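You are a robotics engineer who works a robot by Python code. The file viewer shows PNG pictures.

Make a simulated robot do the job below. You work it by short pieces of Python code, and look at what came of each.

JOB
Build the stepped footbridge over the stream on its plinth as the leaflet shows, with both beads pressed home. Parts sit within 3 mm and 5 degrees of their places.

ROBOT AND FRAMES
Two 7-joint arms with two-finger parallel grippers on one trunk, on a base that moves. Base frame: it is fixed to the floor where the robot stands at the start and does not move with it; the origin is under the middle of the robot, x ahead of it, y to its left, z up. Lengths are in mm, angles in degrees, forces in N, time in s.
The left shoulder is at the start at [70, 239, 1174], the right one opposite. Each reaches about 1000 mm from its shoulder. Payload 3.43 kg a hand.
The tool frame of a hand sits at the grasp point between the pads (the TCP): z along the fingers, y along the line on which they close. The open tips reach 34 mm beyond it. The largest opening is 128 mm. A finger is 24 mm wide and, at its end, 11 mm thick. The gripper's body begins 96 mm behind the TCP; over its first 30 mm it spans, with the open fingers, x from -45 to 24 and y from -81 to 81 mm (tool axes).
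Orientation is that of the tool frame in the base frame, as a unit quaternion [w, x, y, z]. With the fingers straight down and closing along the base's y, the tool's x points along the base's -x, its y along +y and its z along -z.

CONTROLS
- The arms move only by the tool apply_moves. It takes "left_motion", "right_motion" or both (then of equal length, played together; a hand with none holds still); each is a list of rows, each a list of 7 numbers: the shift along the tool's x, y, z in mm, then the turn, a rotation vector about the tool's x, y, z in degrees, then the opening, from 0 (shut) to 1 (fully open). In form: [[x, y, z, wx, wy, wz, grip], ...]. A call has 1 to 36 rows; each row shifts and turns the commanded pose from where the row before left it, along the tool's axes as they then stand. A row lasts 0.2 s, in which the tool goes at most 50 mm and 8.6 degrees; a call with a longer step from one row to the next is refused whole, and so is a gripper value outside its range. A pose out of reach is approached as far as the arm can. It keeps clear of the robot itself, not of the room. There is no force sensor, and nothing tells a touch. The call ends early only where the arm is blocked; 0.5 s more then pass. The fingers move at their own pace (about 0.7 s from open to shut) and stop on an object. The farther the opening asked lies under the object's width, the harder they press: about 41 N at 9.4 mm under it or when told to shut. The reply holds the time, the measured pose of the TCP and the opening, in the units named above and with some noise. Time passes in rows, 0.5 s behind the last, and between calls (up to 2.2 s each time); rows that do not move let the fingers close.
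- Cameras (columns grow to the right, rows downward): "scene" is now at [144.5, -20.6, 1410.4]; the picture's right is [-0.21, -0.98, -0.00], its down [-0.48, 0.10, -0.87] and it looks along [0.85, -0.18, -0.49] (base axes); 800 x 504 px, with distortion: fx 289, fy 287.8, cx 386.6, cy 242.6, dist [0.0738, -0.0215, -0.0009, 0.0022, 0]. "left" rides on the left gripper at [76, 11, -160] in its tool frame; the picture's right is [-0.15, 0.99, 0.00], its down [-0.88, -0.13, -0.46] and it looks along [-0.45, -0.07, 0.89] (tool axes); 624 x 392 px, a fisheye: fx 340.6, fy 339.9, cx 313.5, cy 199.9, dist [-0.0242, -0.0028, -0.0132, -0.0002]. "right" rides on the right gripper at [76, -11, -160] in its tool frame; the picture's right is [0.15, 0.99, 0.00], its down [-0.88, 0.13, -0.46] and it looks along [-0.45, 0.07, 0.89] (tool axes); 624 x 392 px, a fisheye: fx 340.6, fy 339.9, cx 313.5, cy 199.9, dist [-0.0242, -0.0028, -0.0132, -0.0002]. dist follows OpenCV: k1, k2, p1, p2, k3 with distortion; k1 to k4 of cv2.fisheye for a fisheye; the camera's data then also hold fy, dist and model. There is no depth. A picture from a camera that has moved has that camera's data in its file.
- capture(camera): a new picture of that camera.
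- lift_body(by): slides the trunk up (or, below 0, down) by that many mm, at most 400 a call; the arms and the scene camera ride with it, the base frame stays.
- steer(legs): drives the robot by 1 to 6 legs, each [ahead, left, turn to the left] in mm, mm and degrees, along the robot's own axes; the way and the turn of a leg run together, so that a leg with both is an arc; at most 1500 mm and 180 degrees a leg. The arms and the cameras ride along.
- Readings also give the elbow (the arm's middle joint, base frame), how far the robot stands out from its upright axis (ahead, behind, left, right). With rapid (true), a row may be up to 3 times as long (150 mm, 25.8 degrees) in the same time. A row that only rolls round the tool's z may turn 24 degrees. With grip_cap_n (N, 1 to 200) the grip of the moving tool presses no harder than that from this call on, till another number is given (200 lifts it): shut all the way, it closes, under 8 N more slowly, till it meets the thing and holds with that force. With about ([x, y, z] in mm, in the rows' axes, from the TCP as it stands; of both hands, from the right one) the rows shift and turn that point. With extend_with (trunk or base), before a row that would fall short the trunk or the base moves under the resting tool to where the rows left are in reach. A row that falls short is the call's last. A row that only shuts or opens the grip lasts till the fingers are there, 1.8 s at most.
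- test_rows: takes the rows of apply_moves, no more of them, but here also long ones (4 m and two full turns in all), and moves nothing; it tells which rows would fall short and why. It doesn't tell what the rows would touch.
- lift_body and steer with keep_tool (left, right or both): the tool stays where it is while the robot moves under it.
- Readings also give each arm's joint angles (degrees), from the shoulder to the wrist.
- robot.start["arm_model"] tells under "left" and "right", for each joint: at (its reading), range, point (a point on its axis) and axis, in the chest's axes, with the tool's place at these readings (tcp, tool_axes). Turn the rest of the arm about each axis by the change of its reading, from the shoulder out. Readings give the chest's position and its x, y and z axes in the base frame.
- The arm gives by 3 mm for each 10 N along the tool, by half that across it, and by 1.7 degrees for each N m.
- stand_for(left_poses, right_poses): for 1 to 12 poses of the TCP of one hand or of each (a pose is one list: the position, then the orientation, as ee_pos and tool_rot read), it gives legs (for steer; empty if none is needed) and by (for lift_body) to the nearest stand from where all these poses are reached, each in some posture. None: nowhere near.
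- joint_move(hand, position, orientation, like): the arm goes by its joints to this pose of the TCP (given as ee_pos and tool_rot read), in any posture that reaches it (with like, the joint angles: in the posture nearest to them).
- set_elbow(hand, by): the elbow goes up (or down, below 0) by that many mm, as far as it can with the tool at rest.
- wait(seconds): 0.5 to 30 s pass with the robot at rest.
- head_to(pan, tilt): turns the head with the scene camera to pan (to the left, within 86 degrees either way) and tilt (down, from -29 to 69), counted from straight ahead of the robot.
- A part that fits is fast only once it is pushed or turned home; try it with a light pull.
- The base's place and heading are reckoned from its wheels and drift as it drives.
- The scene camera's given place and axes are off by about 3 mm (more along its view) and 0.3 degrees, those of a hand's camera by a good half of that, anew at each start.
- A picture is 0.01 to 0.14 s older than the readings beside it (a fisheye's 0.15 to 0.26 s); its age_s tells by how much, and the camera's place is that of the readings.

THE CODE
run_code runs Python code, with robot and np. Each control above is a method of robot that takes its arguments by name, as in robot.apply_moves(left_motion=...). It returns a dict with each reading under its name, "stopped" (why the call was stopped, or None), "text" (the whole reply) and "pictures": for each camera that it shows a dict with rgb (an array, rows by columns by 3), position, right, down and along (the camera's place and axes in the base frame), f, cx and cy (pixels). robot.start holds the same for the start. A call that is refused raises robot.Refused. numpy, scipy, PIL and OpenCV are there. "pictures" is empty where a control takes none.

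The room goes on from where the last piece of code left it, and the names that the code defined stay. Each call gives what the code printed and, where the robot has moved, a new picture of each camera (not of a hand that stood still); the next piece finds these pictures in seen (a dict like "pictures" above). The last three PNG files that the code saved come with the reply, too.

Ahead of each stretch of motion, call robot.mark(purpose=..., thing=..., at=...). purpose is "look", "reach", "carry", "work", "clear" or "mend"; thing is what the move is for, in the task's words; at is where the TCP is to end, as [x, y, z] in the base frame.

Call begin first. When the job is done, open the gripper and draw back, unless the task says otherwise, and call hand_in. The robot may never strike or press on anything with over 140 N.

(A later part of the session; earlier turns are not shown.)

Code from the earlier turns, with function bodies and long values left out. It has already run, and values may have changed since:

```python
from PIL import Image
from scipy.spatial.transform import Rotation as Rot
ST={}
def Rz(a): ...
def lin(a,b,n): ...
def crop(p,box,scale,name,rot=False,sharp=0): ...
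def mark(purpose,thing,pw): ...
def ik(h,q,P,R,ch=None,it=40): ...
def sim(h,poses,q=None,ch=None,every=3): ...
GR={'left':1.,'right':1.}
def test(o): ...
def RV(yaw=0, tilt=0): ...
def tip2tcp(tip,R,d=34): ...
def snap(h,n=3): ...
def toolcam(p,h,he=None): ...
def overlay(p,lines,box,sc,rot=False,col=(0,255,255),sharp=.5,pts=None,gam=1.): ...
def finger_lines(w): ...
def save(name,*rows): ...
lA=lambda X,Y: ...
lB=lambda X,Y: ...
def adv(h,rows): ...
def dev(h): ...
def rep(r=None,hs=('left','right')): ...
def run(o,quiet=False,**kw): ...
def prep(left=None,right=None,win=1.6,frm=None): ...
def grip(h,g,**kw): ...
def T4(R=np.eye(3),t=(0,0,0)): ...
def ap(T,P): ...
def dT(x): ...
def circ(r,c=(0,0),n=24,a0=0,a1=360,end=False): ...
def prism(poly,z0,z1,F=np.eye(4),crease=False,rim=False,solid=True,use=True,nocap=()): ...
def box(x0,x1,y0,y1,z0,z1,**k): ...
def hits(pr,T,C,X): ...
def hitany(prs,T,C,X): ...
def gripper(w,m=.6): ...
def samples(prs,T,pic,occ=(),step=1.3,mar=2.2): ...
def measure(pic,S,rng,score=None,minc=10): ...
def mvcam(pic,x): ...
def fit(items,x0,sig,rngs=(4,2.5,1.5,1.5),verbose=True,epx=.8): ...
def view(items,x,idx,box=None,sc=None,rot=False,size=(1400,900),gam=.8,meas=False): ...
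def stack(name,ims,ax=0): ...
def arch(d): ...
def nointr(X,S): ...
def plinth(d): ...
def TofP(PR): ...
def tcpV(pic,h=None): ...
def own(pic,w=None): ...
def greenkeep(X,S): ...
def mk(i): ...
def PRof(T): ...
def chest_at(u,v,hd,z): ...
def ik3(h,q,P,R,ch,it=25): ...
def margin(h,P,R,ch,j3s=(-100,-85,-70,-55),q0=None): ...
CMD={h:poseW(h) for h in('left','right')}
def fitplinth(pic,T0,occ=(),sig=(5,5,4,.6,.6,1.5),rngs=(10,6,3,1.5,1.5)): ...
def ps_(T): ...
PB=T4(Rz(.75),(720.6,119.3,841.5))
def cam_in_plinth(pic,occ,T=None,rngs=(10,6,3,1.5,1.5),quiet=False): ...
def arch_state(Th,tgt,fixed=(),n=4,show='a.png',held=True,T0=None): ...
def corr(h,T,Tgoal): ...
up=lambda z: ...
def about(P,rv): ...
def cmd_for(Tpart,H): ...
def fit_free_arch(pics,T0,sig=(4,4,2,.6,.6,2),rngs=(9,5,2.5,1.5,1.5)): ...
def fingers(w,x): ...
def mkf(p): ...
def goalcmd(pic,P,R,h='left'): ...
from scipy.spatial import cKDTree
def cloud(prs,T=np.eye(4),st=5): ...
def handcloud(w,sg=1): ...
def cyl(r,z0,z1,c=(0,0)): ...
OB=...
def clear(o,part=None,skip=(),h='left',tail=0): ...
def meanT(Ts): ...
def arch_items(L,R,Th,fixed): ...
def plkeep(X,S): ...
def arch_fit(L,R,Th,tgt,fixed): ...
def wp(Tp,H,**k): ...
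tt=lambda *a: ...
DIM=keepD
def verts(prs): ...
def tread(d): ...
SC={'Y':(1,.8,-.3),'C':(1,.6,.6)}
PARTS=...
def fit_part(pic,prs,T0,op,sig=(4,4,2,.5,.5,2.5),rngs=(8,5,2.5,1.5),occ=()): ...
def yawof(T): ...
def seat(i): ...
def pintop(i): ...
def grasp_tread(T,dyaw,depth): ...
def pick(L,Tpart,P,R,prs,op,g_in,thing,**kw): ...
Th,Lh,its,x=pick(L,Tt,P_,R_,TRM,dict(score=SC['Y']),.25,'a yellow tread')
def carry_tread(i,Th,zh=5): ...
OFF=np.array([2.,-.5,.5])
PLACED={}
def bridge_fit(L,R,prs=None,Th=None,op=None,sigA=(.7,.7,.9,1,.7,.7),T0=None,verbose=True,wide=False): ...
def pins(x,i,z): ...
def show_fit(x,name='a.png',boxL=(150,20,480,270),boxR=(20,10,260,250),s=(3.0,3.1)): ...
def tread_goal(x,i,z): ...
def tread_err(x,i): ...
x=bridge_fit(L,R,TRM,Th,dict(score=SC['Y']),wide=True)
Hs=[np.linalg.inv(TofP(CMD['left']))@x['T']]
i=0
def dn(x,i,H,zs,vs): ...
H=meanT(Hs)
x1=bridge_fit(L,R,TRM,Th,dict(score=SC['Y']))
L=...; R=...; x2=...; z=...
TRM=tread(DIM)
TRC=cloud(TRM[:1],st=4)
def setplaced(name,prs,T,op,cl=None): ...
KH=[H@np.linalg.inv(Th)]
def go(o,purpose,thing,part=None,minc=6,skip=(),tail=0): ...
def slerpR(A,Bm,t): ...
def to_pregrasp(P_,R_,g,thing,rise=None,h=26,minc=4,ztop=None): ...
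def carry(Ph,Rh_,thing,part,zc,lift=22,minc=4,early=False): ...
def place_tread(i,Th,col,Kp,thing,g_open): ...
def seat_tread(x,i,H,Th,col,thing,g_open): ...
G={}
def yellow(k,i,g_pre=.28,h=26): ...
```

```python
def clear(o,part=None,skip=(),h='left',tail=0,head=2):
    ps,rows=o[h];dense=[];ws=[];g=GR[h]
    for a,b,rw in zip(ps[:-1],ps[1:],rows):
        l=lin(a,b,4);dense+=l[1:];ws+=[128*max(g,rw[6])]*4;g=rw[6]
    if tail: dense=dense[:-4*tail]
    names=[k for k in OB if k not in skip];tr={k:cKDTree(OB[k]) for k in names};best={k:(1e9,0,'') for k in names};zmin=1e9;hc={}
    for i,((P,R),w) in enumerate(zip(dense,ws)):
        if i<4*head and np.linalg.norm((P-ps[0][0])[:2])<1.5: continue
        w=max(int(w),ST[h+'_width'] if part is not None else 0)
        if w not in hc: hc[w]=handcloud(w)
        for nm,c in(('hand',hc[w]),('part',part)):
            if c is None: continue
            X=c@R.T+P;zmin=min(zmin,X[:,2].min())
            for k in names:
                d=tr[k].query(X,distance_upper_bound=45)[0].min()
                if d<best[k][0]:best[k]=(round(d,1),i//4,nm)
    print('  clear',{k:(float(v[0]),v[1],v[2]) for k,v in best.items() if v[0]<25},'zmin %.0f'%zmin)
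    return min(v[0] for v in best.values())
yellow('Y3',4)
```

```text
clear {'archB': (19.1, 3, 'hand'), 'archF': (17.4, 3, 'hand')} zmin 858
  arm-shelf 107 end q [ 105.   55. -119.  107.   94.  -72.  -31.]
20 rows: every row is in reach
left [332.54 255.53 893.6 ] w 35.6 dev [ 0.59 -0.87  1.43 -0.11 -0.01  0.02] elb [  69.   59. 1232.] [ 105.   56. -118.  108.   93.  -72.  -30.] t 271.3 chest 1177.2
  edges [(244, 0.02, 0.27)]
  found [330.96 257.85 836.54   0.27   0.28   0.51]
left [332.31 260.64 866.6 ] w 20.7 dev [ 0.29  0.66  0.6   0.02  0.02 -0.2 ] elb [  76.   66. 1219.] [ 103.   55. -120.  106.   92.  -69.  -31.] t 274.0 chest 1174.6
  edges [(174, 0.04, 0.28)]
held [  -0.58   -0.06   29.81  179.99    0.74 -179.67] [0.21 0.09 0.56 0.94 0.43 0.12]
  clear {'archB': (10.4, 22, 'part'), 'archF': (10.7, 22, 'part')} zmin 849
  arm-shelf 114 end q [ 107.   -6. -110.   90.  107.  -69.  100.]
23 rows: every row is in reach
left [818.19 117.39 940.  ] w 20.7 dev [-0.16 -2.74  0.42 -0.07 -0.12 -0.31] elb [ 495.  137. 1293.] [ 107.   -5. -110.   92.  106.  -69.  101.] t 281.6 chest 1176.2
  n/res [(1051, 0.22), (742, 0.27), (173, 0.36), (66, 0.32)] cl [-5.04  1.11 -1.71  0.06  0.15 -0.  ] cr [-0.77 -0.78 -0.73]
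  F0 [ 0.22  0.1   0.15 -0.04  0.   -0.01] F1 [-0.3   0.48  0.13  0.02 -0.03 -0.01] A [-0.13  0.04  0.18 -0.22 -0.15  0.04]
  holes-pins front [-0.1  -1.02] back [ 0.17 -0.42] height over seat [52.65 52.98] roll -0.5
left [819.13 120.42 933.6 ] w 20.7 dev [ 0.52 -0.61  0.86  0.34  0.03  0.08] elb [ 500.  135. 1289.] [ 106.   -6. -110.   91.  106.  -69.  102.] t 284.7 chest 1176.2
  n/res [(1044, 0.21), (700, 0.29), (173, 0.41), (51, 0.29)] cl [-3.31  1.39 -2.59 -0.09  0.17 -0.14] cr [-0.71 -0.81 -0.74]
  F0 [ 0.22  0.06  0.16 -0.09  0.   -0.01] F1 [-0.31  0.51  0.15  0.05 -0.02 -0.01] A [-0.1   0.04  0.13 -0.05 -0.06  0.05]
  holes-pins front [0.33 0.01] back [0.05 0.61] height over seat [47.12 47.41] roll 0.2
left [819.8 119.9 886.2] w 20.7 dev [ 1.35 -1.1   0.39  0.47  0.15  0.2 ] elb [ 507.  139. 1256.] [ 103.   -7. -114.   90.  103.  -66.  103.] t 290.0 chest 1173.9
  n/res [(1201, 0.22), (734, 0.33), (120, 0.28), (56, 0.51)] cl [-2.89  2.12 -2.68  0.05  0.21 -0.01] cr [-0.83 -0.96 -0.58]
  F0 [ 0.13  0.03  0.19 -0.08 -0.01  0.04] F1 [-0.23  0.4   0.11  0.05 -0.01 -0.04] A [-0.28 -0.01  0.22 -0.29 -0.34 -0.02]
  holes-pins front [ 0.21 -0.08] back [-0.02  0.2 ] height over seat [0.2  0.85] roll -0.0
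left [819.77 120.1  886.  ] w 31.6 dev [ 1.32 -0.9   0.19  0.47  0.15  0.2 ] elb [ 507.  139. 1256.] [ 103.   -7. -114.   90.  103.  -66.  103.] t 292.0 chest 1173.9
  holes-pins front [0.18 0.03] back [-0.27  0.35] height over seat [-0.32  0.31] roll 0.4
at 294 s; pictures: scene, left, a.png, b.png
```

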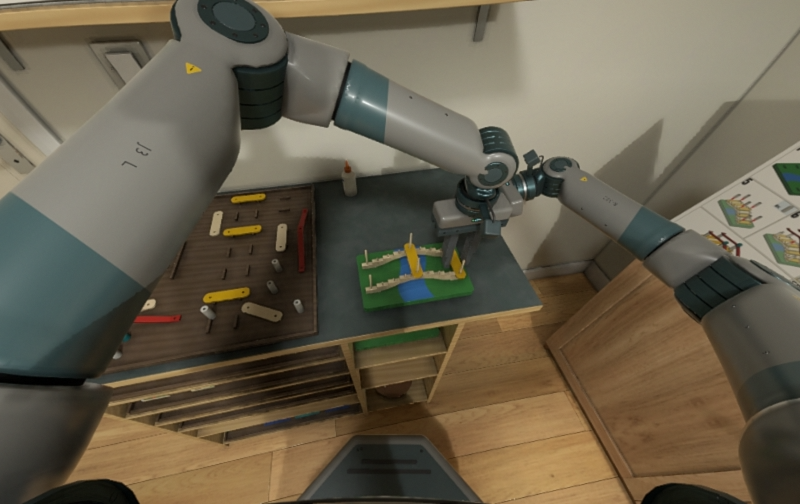

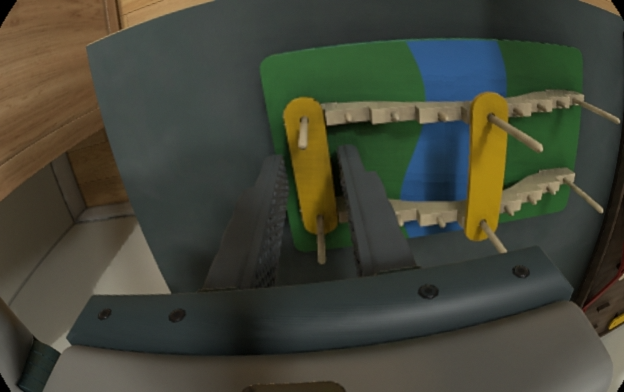

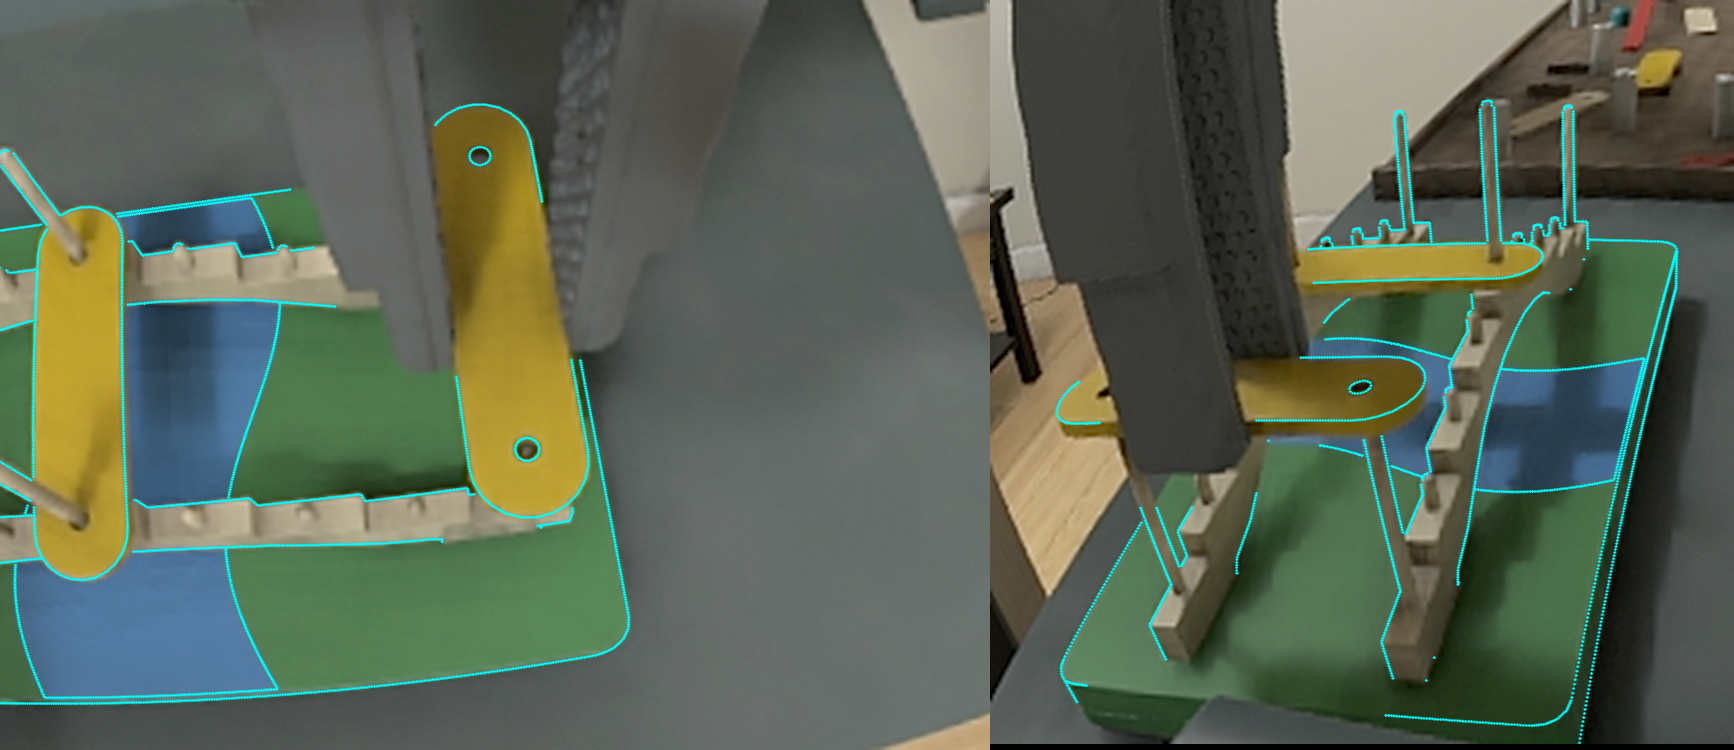

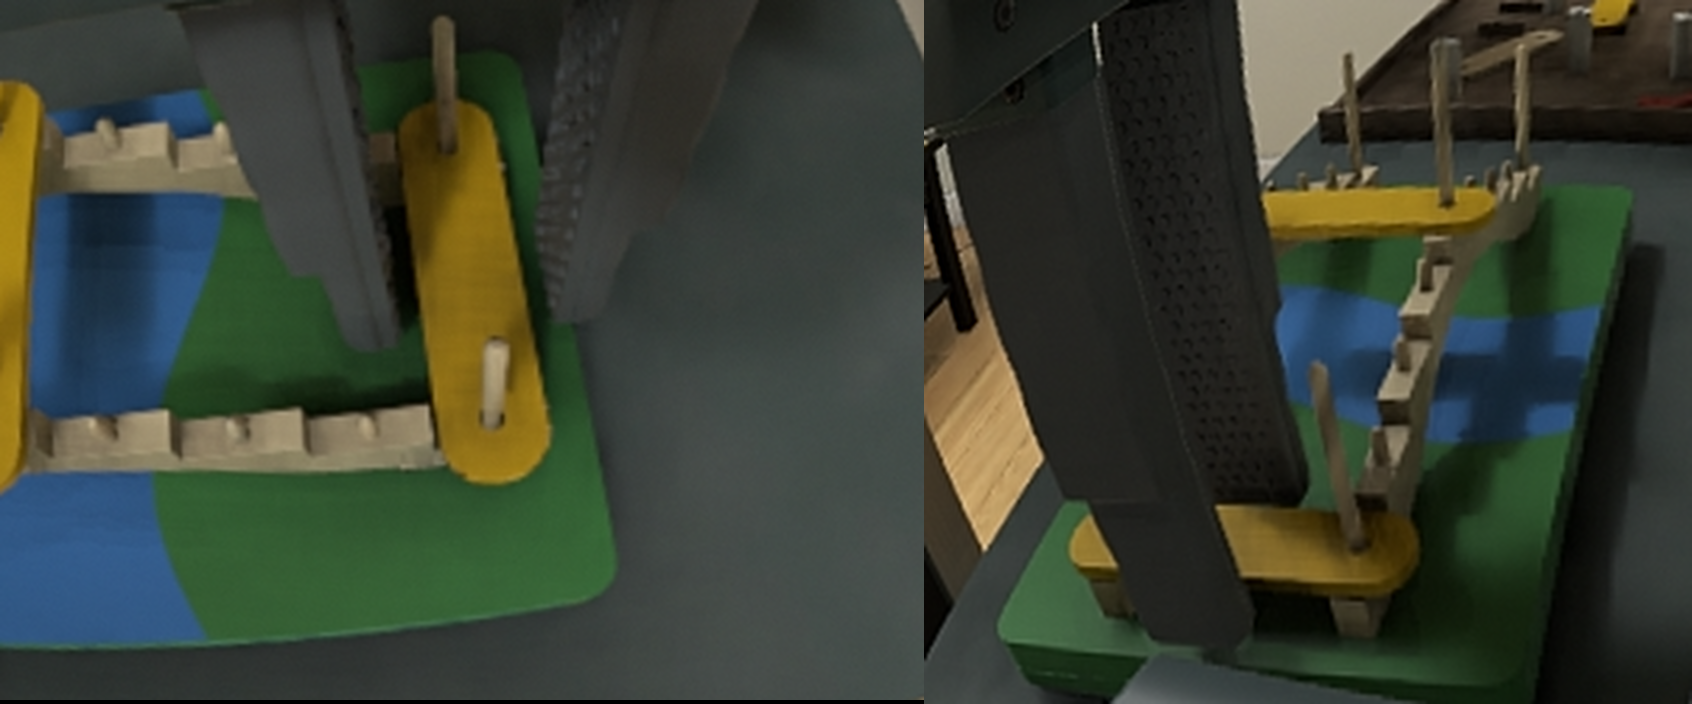

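```python
def tread_goal(x,i,z):
    a,b=pins(x,i,min(z,pintop(i)));T=x['T'];d=(b-a)*np.sign((b-a)@T[:3,0])
    G_=T4(Rz(np.degrees(np.arctan2(d[1],d[0]))),np.r_[((a+b)/2)[:2],PB[2,3]+44-8*abs(i)+z])
    return tt(.25*np.sign(i)*(i%4!=0 and z>2),0,0)@G_
yellow('Y4',2)
```

```text
clear {'archB': (17.0, 6, 'hand'), 'archF': (23.7, 2, 'hand')} zmin 857
  arm-shelf 87 end q [ 102.   50. -116.   93.   97.  -73.  -39.]
23 rows: every row is in reach
left [333.39 320.01 893.1 ] w 35.4 dev [ 1.68  1.25  1.9   0.21  0.24 -0.05] elb [ 103.   85. 1223.] [ 102.   50. -116.   94.   97.  -73.  -38.] t 302.0 chest 1174.9
  edges [(250, 0.03, 0.26)]
  found [332.09 318.84 835.92   0.01   0.05   0.47]
left [330.  319.7 867.5] w 20.5 dev [-0.13 -0.48  0.98 -0.12  0.05  0.12] elb [ 103.   87. 1211.] [ 100.   50. -116.   94.   96.  -71.  -39.] t 304.6 chest 1174.9
  edges [(173, 0.03, 0.28)]
held [  -1.62    0.04   30.71 -179.87    0.11 -179.79] [0.21 0.09 0.57 0.95 0.44 0.12]
  clear {'archB': (8.3, 22, 'part'), 'archF': (8.0, 22, 'part'), 't0': (16.6, 21, 'hand')} zmin 850
  arm-shelf 93 end q [ 105.   -0. -112.   98.  103.  -67.  103.]
23 rows: every row is in reach
left [770.18 119.45 914.8 ] w 20.5 dev [-0.27  0.62 -0.99  0.1   0.12  0.27] elb [ 454.  152. 1282.] [ 106.    0. -112.   99.  103.  -66.  104.] t 312.1 chest 1175.8
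  n/res [(1093, 0.2), (856, 0.31), (170, 0.3), (69, 0.33)] cl [-3.8   0.79 -2.44 -0.12  0.18 -0.1 ] cr [-0.94 -0.92 -0.56]
  F0 [ 0.12  0.07  0.22 -0.07 -0.    0.05] F1 [-0.24  0.41  0.13  0.03 -0.01 -0.1 ] A [-0.28  0.12 -2.39  0.21  0.1   0.01]
  holes-pins front [-0.82  0.13] back [-1.1  0.5] height over seat [9.63 9.57] roll 0.5
left [772.55 117.43 910.6 ] w 20.5 dev [ 1.2  -1.05 -0.41 -0.17  0.18 -0.06] elb [ 457.  152. 1280.] [ 106.    0. -112.   99.  102.  -66.  104.] t 315.3 chest 1175.8
  n/res [(1097, 0.22), (857, 0.33), (166, 0.35), (61, 0.39)] cl [-3.22  1.03 -3.39  0.01  0.1  -0.03] cr [-1.05 -0.73 -0.3 ]
  F0 [-0.29  0.05  0.14 -0.12 -0.    0.07] F1 [-0.09  0.38  0.14  0.12 -0.03 -0.06] A [-0.27  0.13 -2.53  0.25  0.12  0.05]
  holes-pins front [ 0.37 -0.72] back [ 0.29 -0.4 ] height over seat [5.35 5.26] roll 0.0
left [771.99 118.67 906.1 ] w 20.5 dev [ 0.81 -0.06  0.44 -0.13  0.29  0.1 ] elb [ 456.  151. 1277.] [ 105.    0. -113.   99.  102.  -66.  104.] t 319.9 chest 1175.9
  n/res [(1121, 0.21), (850, 0.37), (123, 0.36), (57, 0.21)] cl [-4.22  0.52 -1.82  0.14  0.12 -0.02] cr [-0.9  -0.83  0.07]
  F0 [-0.34  0.09  0.13  0.23  0.02  0.06] F1 [-0.08  0.33  0.12 -0.08 -0.03 -0.04] A [-0.29  0.09 -2.61  0.03  0.12 -0.08]
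  holes-pins front [0.19 0.19] back [0.21 0.45] height over seat [0.28 0.39] roll -0.2
left [771.46 118.9  904.5 ] w 31.7 dev [ 0.28  0.18 -1.16 -0.06  0.37  0.1 ] elb [ 459.  153. 1274.] [ 105.    0. -113.   99.  102.  -66.  104.] t 321.8 chest 1175.8
  holes-pins front [0.16 0.2 ] back [0.16 0.45] height over seat [-0.04  0.29] roll 0.4
at 323 s; pictures: scene, left, a.png, b.png
```

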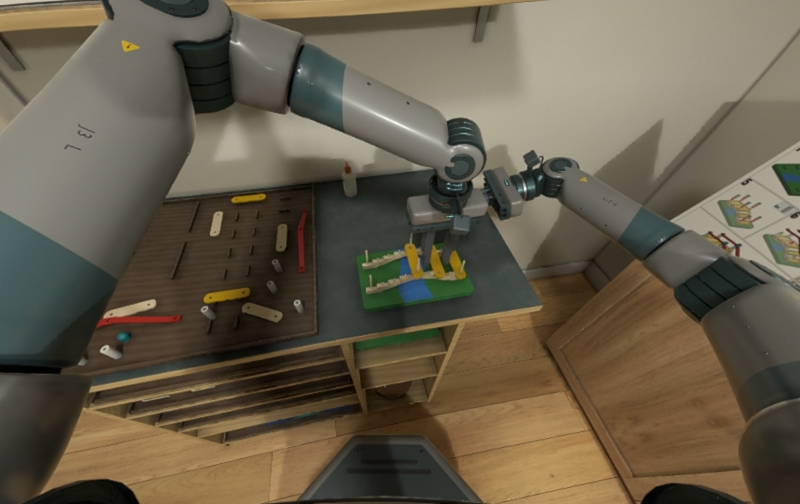

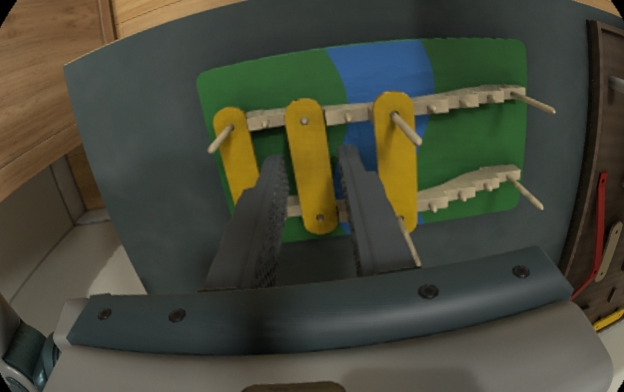

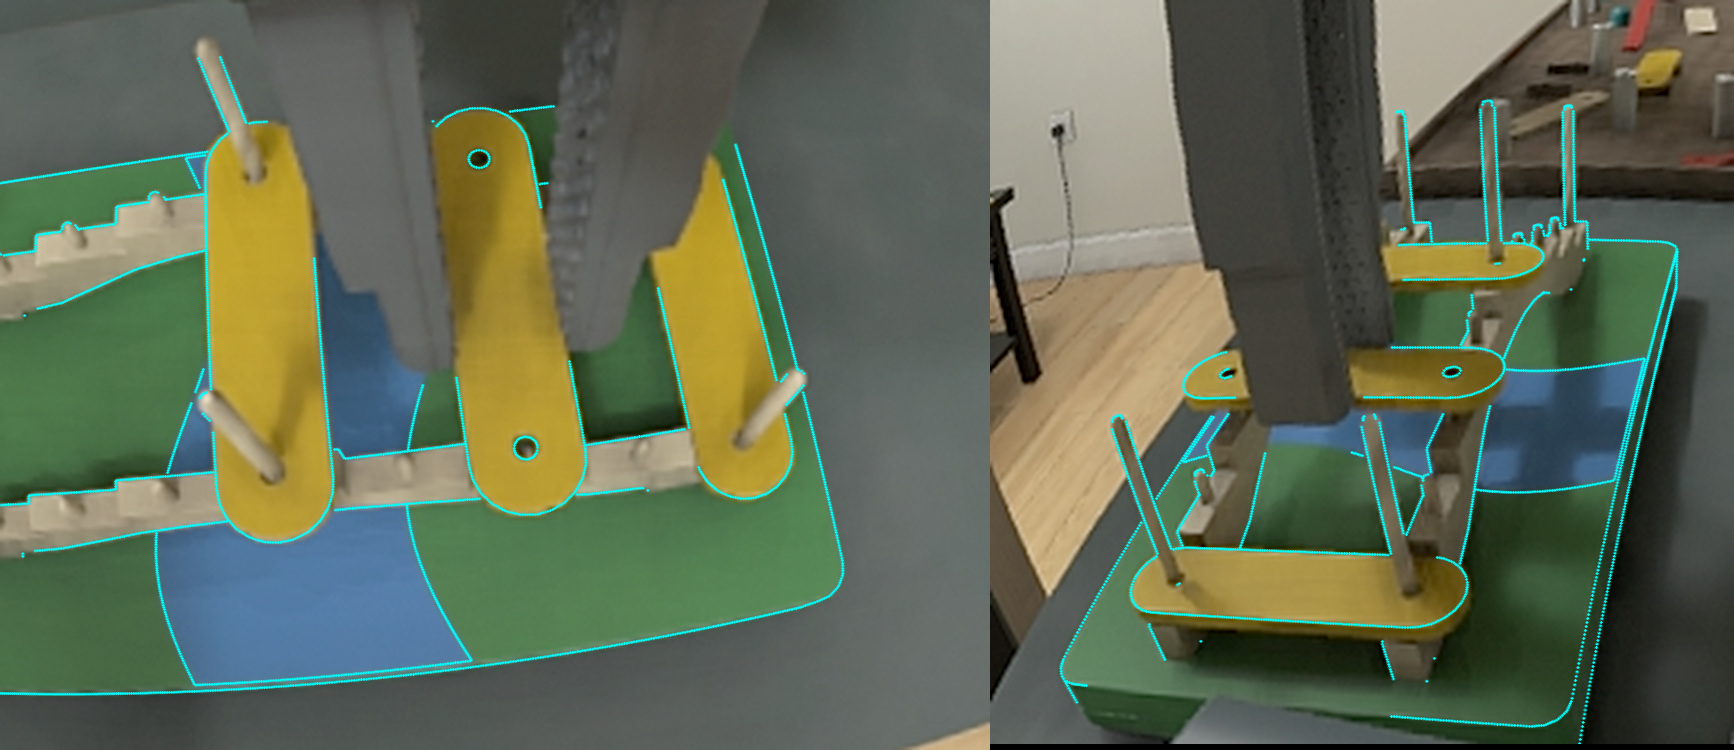

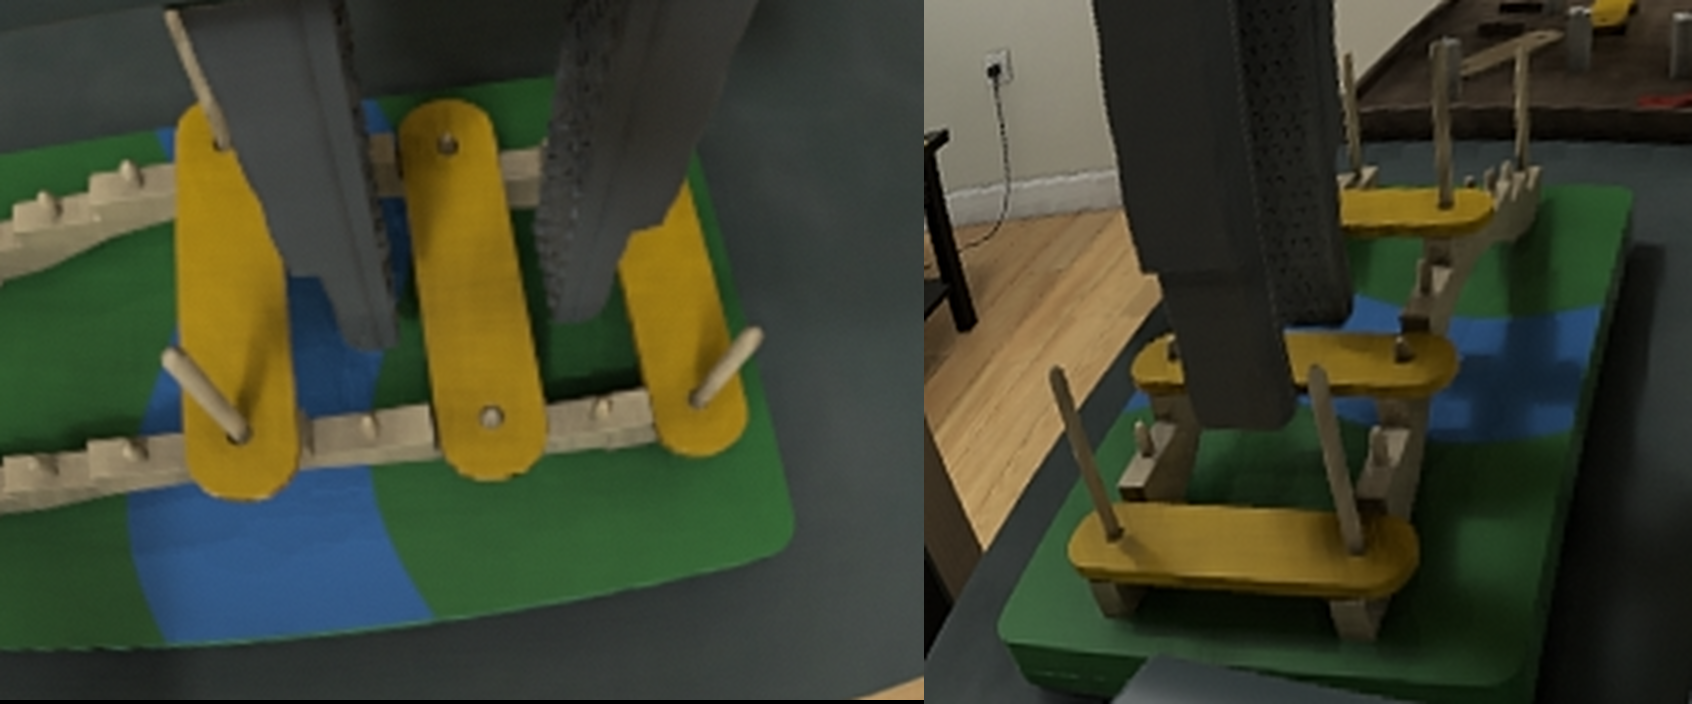

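```python
def grasp_len(T,depth,tilt=0):
    y=(yawof(T)+135)%180-135     # closing line along the tread, yaw in (-135,45]
    R=RV(y,tilt);return tip2tcp(T[:3,3]+[0,0,-depth],R),R
P_,R_=grasp_len(PARTS['Y5'],3.8,8)
p,R=CMD['left'];pre=P_+[0,0,24]
o=prep(left=[dict(p=p+[0,0,55],v=24),dict(p=p+[-28,0,72],v=36),dict(p=(600,135,965),g=.4),dict(p=(400,330,912),R=R_,g=.81),dict(p=pre+[6,-16,6]),dict(p=pre,v=16)],win=1.6)
sim('left',o['left'][0],every=3);clear(o)
def shelfgap(o):
    q=ST['left_joint angles'];em=[]
    for P,R in o['left'][0]:
        q,e,pts=ik('left',q,P,R);seg=np.linspace(pts[3],pts[5],12)
        em.append(np.hypot(np.clip(288-seg[:,1],0,None),np.clip(1262-seg[:,2],0,None)).min())
    return np.round(em)
print(shelfgap(o))
```

```text
0 [771. 119. 906.] q [ 105.    0. -113.   99.  102.  -65.  103.] e 0.0 elb [ 459.  153. 1272.] wr [ 768.  117. 1142.]
3 [768. 119. 955.] q [ 109.    2. -110.   99.  106.  -69.  102.] e 0.0 elb [ 447.  147. 1302.] wr [ 765.  117. 1191.]
6 [667. 127. 971.] q [ 112.   15. -111.  112.  104.  -68.  101.] e 0.0 elb [ 347.  150. 1321.] wr [ 664.  126. 1207.]
9 [558. 176. 954.] q [ 112.   29. -116.  116.   99.  -68.   92.] e 0.0 elb [ 240.  137. 1307.] wr [ 556.  167. 1190.]
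12 [469. 262. 930.] q [ 110.   39. -120.  108.   94.  -67.   76.] e 0.0 elb [ 174.  119. 1280.] wr [ 468.  240. 1165.]
15 [383. 355. 907.] q [ 106.   43. -121.   93.   94.  -65.   57.] e 0.0 elb [ 144.  110. 1252.] wr [ 383.  322. 1141.]
18 [332. 434. 890.] q [ 101.   41. -119.   72.  100.  -65.   39.] e 0.0 elb [ 164.  125. 1224.] wr [ 332.  401. 1124.]
19 [331. 438. 889.] q [ 100.   40. -119.   71.  100.  -65.   38.] e 0.1 elb [ 166.  127. 1221.] wr [ 331.  405. 1122.]
  clear {'archB': (13.1, 5, 'hand'), 'archF': (18.5, 3, 'hand'), 't0': (18.9, 2, 'hand')} zmin 853
[135. 136. 138. 141. 141. 139. 138. 141. 145. 135. 122. 111. 103.  98.  95.  91.  89.  90.  92.  92.]
at 323 s; pictures: none, as the robot has not moved
```

```python
import inspect
thing='a yellow tread';op=dict(score=SC['Y'])
go(o,'reach',thing)
L=snap('left',3);Tt,its,x=fit_part(L,TRM,PARTS['Y5'],op);print('found',ps_(Tt),'was',ps_(PARTS['Y5']))
Image.fromarray(view(its,x,[0],box=(100,20,540,330),sc=3,rot=True)).save('a.png')
print(CMD['left'][0],P_)
```

```text
clear {'archB': (13.1, 5, 'hand'), 'archF': (18.5, 3, 'hand'), 't0': (18.9, 2, 'hand')} zmin 853
  arm-shelf 89 end q [ 100.   40. -119.   71.  100.  -65.   38.]
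19 rows: every row is in reach
left [330.43 437.63 890.4 ] w 104.0 dev [-0.12 -0.41  1.71 -0.21  0.12  0.04] elb [ 161.  122. 1223.] [ 100.   41. -119.   72.   99.  -65.   39.] t 331.0 chest 1177.6
  edges [(248, 0.07, 0.27)]
found [332.48 443.7  835.47   0.32  -0.07   0.43] was [330.52 442.77 834.82   0.13  -0.04   0.38]
[330.55 438.04 888.69] [330.55 438.04 864.69]
at 332 s; pictures: scene, left, a.png
```

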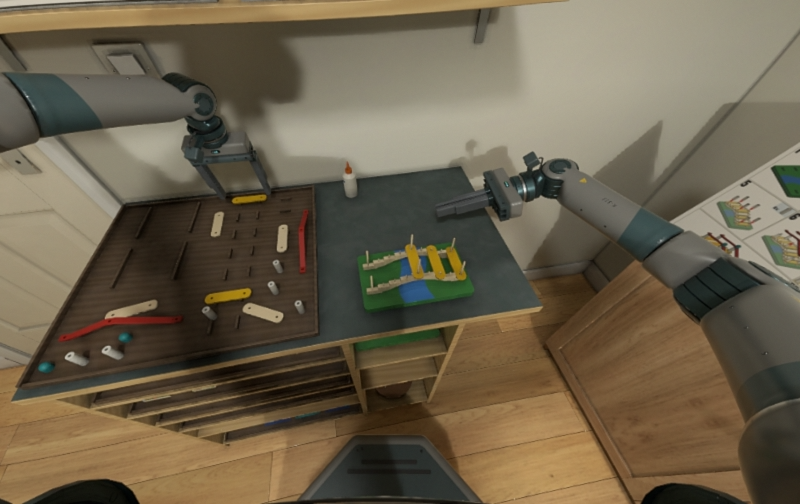

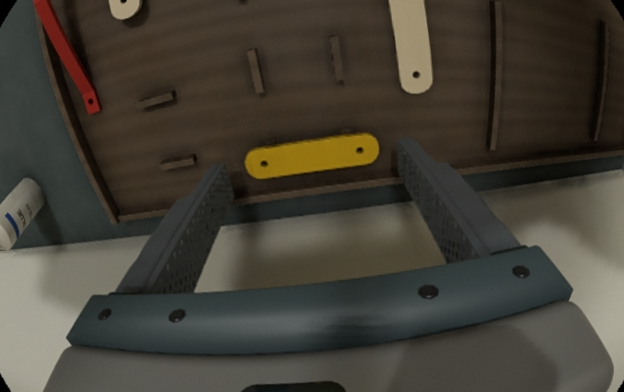

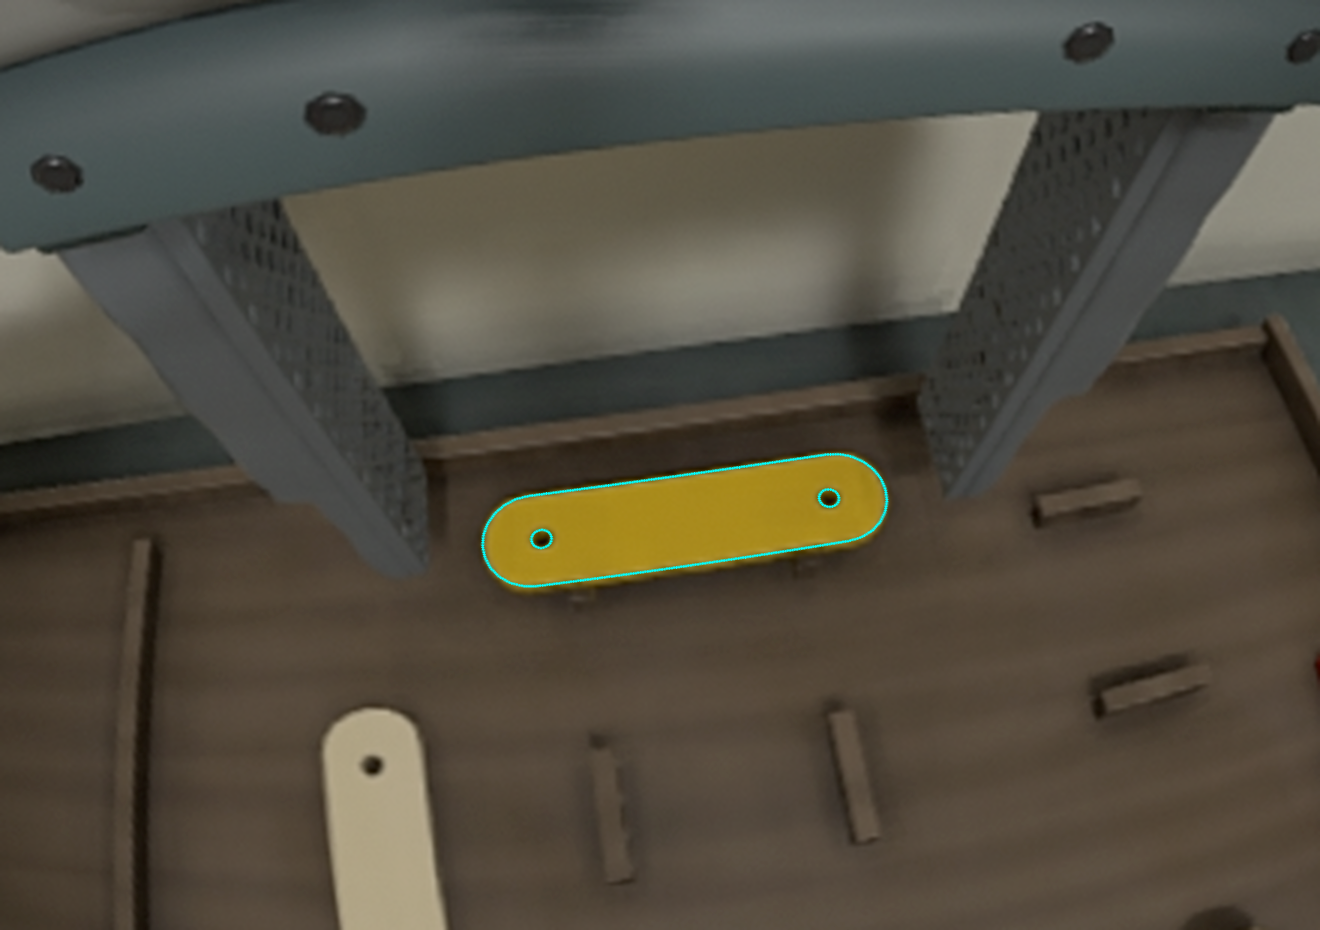

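```python
P_,R_=grasp_len(Tt,4.5,8);Th,Lh,its,x=pick(L,Tt,P_,R_,TRM,op,.79,thing);G.update(Th=Th)
Image.fromarray(view(its,x,[0],box=(150,50,480,270),sc=3.5,rot=True)).save('a.png')
def len_target(i,Th):
    for tg in (seat(i),seat(i)@T4(Rz(180))):
        P,R=PRof(tg@np.linalg.inv(Th))
        if R[0,0]<-.5: return tg
tg=len_target(-2,Th);Ph,Rh_=PRof(up(pintop(-2)+6)@tg@np.linalg.inv(Th));print(Ph,Rh_, ST['left_width'])
```

```text
left [332.18 438.15 866.1 ] w 88.3 dev [ 0.82 -1.06  1.59  0.06  0.1  -0.  ] elb [ 167.  128. 1218.] [ 100.   40. -122.   72.  100.  -62.   39.] t 334.9 chest 1176.2
  edges [(230, -0.03, 0.31)]
held [  0.19  -4.82  29.53 179.96   8.05 -89.96] [0.16 0.38 0.61 0.51 0.62 0.4 ]
[667.78 118.42 913.83] [[-0.99 -0.01  0.14]
 [-0.01  1.    0.  ]
 [-0.14  0.   -0.99]] 88.3
at 336 s; pictures: scene, left, a.png
```

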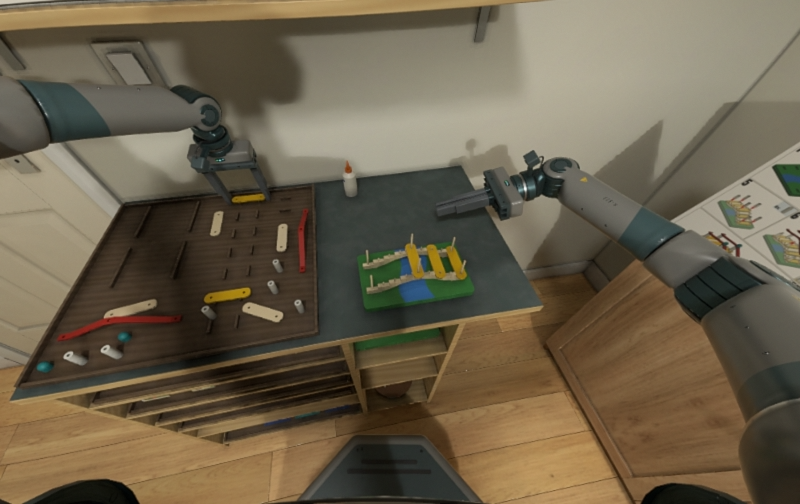

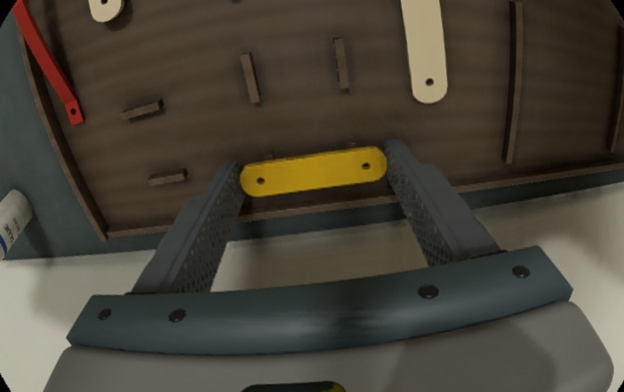

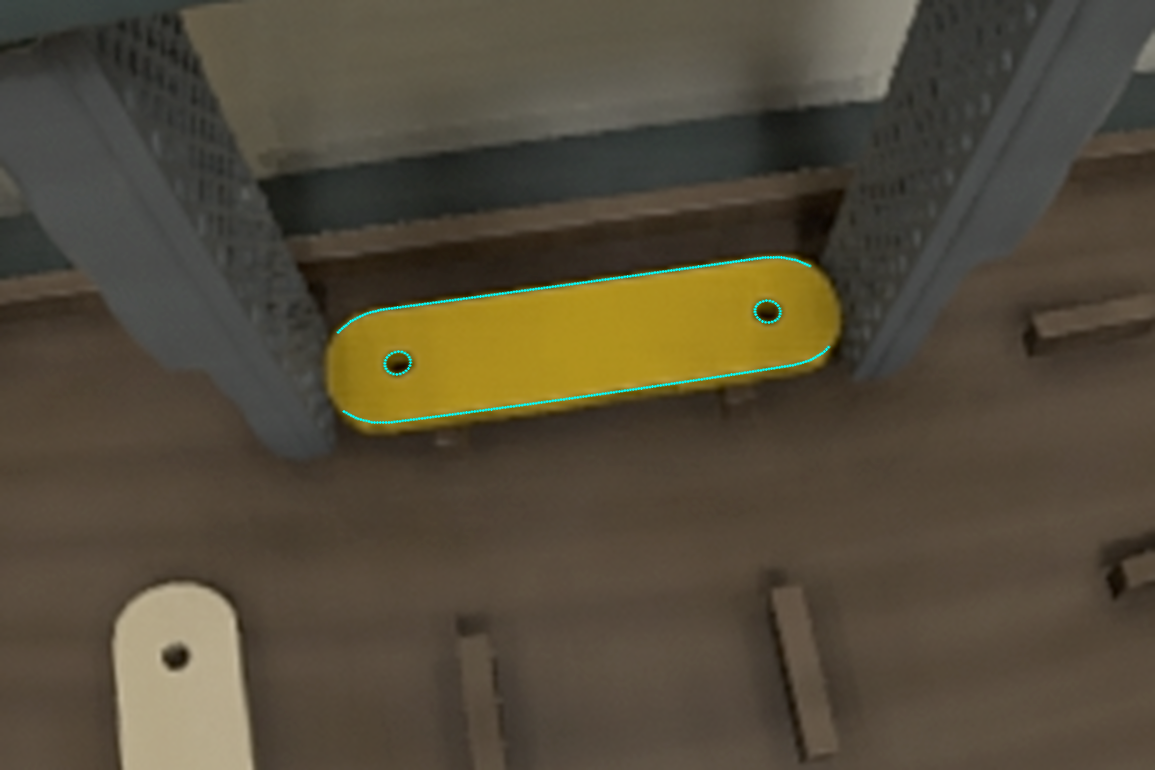

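```python
KL=[]
p,R=CMD['left'];Ph=Ph+OFF*[0,0,1]
w=[dict(p=p+[0,-3,16],v=14),dict(p=(375,385,900),R=slerpR(R,Rh_,.12)),dict(p=(560,200,952),R=slerpR(R,Rh_,.85)),dict(p=(Ph[0]-8,Ph[1]+5,952),R=Rh_,v=38),dict(p=Ph+[0,0,8],v=22),dict(p=Ph,v=8)]
o=prep(left=w,win=1.6);sim('left',o['left'][0])
go(o,'carry',thing,ap(Th,TRC),4)
L,R=snap('left',3),snap('right',3);x=bridge_fit(L,R,TRM,Th,op,wide=True);e,z=tread_err(x,-2);show_fit(x,'a.png')
```

```text
0 [331. 439. 865.] q [  99.   39. -121.   70.  101.  -62.   38.] e 0.1 elb [ 172.  130. 1213.] wr [ 332.  405. 1098.]
3 [356. 407. 891.] q [ 103.   41. -122.   80.   99.  -63.   40.] e 0.0 elb [ 158.  120. 1235.] wr [ 353.  374. 1125.]
6 [425. 335. 914.] q [ 107.   42. -121.   96.   96.  -63.   33.] e 0.0 elb [ 153.  114. 1257.] wr [ 409.  306. 1148.]
9 [490. 270. 932.] q [ 108.   39. -118.  106.   96.  -63.   22.] e 0.0 elb [ 170.  119. 1272.] wr [ 464.  249. 1166.]
12 [556. 204. 950.] q [ 109.   34. -115.  113.   98.  -64.   11.] e 0.0 elb [ 208.  132. 1285.] wr [ 525.  195. 1184.]
15 [642. 137. 952.] q [ 109.   23. -111.  116.   98.  -62.   13.] e 0.0 elb [ 289.  152. 1294.] wr [ 609.  135. 1185.]
18 [668. 118. 917.] q [ 105.   18. -113.  116.   93.  -60.   16.] e 0.2 elb [ 323.  161. 1274.] wr [ 635.  118. 1150.]
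19 [668. 118. 914.] q [ 105.   18. -113.  116.   93.  -60.   16.] e 0.0 elb [ 323.  162. 1273.] wr [ 635.  118. 1148.]
  clear {'archB': (7.5, 18, 'part'), 'archF': (7.5, 18, 'part'), 'R2': (20.6, 6, 'hand'), 't0': (24.9, 18, 'part')} zmin 836
  arm-shelf 89 end q [ 105.   18. -113.  116.   93.  -60.   16.]
19 rows: every row is in reach
left [666.82 119.36 914.5 ] w 88.3 dev [-0.96  0.94  0.17 -0.06  0.01 -0.  ] elb [ 320.  162. 1271.] [ 104.   19. -112.  118.   92.  -61.   17.] t 343.8 chest 1177.8
  n/res [(864, 0.22), (1091, 0.3), (64, 0.42), (75, 0.24)] cl [-2.13  0.54 -1.56 -0.09 -0.05 -0.16] cr [ 0.39 -1.44  0.03]
  F0 [-0.38 -0.07  0.12 -0.02 -0.   -0.04] F1 [-0.2   0.14  0.09 -0.05 -0.03 -0.06] A [ 0.05  0.24 -0.44  0.13  0.24 -0.08]
  holes-pins front [-2.31 -0.79] back [-2.99 -0.66] height over seat [12.69 12.82] roll 0.0
at 346 s; pictures: scene, left, a.png
```

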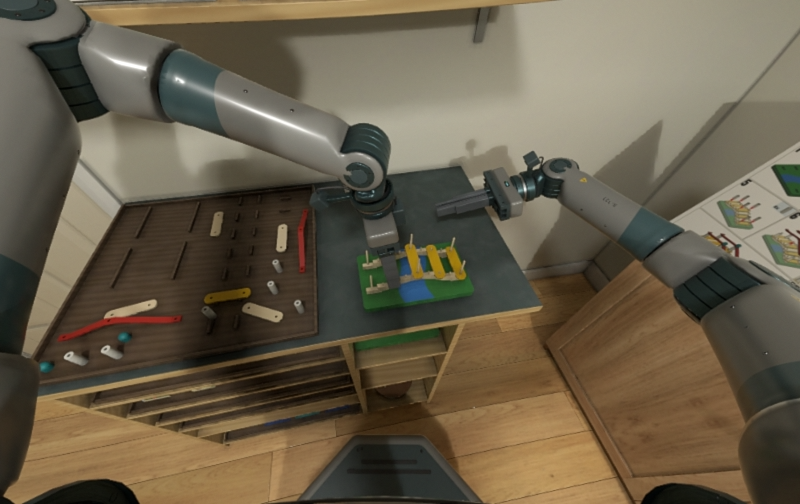

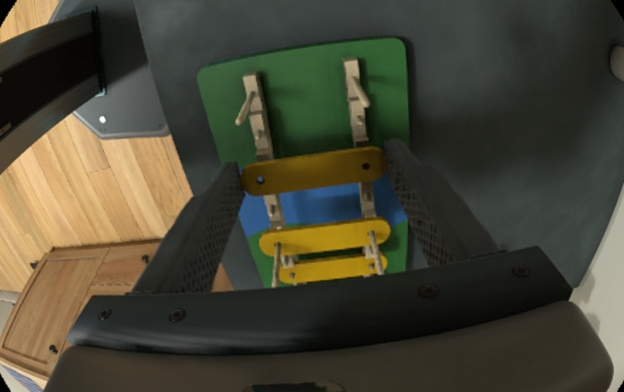

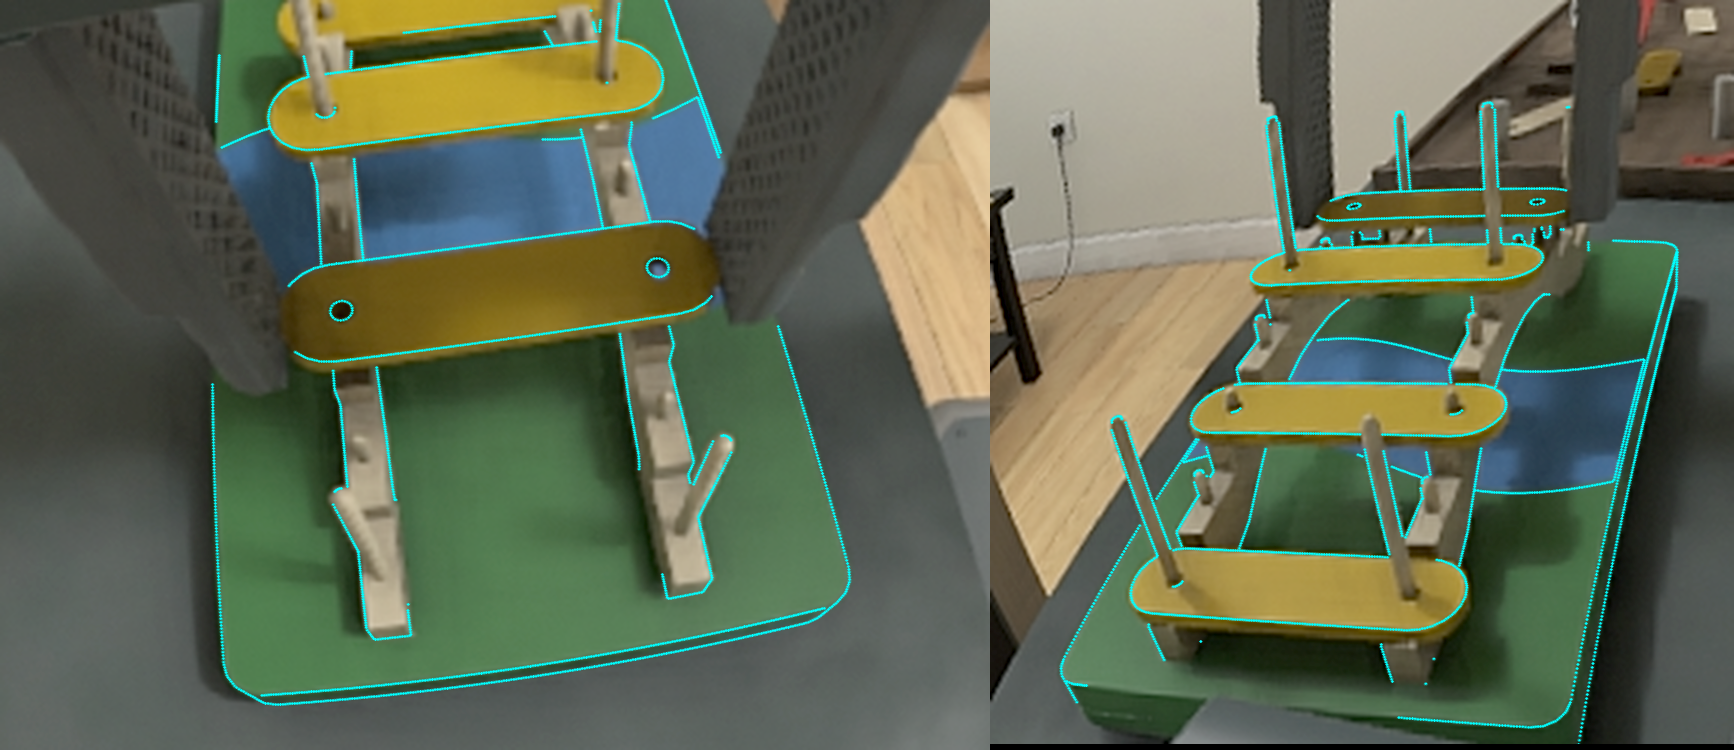

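```python
for mc in (3,5,7):
    x=bridge_fit(L,R,TRM,Th,dict(score=SC['Y'],minc=mc));e,z=tread_err(x,-2)
x=bridge_fit(L,R,TRM,Th,dict(score=SC['Y'],minc=4))
show_fit(x,'a.png',boxL=(220,130,410,215),boxR=(110,55,220,100),s=(5,8))
print(np.linalg.inv(TofP(CMD['left']))@x['T']@np.linalg.inv(Th))
```

```text
n/res [(864, 0.22), (1089, 0.3), (129, 0.44), (98, 0.28)] cl [-2.14  0.56 -1.55 -0.11 -0.06 -0.17] cr [ 0.49 -1.47  0.16]
  F0 [-0.38 -0.07  0.1  -0.03 -0.02 -0.06] F1 [-0.24  0.07  0.05 -0.11 -0.03 -0.09] A [ 0.04  0.35 -0.39  0.28  0.21  0.08]
  holes-pins front [-2.07 -0.75] back [-2.97 -0.64] height over seat [12.78 12.85] roll 0.2
  n/res [(866, 0.21), (1091, 0.29), (125, 0.43), (91, 0.26)] cl [-2.14  0.56 -1.55 -0.1  -0.06 -0.17] cr [ 0.53 -1.49  0.21]
  F0 [-0.37 -0.05  0.09 -0.03 -0.03 -0.07] F1 [-0.27  0.04  0.03 -0.12 -0.03 -0.11] A [ 0.03  0.36 -0.39  0.29  0.21  0.1 ]
  holes-pins front [-2.03 -0.73] back [-2.97 -0.63] height over seat [12.78 12.85] roll 0.2
  n/res [(867, 0.22), (1093, 0.29), (117, 0.4), (88, 0.26)] cl [-2.15  0.55 -1.54 -0.1  -0.06 -0.17] cr [ 0.54 -1.49  0.23]
  F0 [-0.36 -0.05  0.08 -0.02 -0.03 -0.07] F1 [-0.29  0.02  0.01 -0.13 -0.02 -0.11] A [ 0.03  0.36 -0.4   0.28  0.22  0.08]
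  holes-pins front [-2.03 -0.73] back [-2.95 -0.63] height over seat [12.77 12.85] roll 0.2
  n/res [(867, 0.22), (1092, 0.29), (128, 0.45), (94, 0.27)] cl [-2.15  0.55 -1.55 -0.1  -0.07 -0.17] cr [ 0.55 -1.49  0.24]
  F0 [-0.35 -0.04  0.08 -0.02 -0.04 -0.07] F1 [-0.3   0.01 -0.01 -0.13 -0.02 -0.12] A [ 0.03  0.36 -0.4   0.29  0.21  0.09]
[[ 1.    0.   -0.    2.88]
 [-0.    1.    0.   -0.55]
 [ 0.   -0.    1.    2.12]
 [ 0.    0.    0.    1.  ]]
at 346 s; pictures: a.png
```

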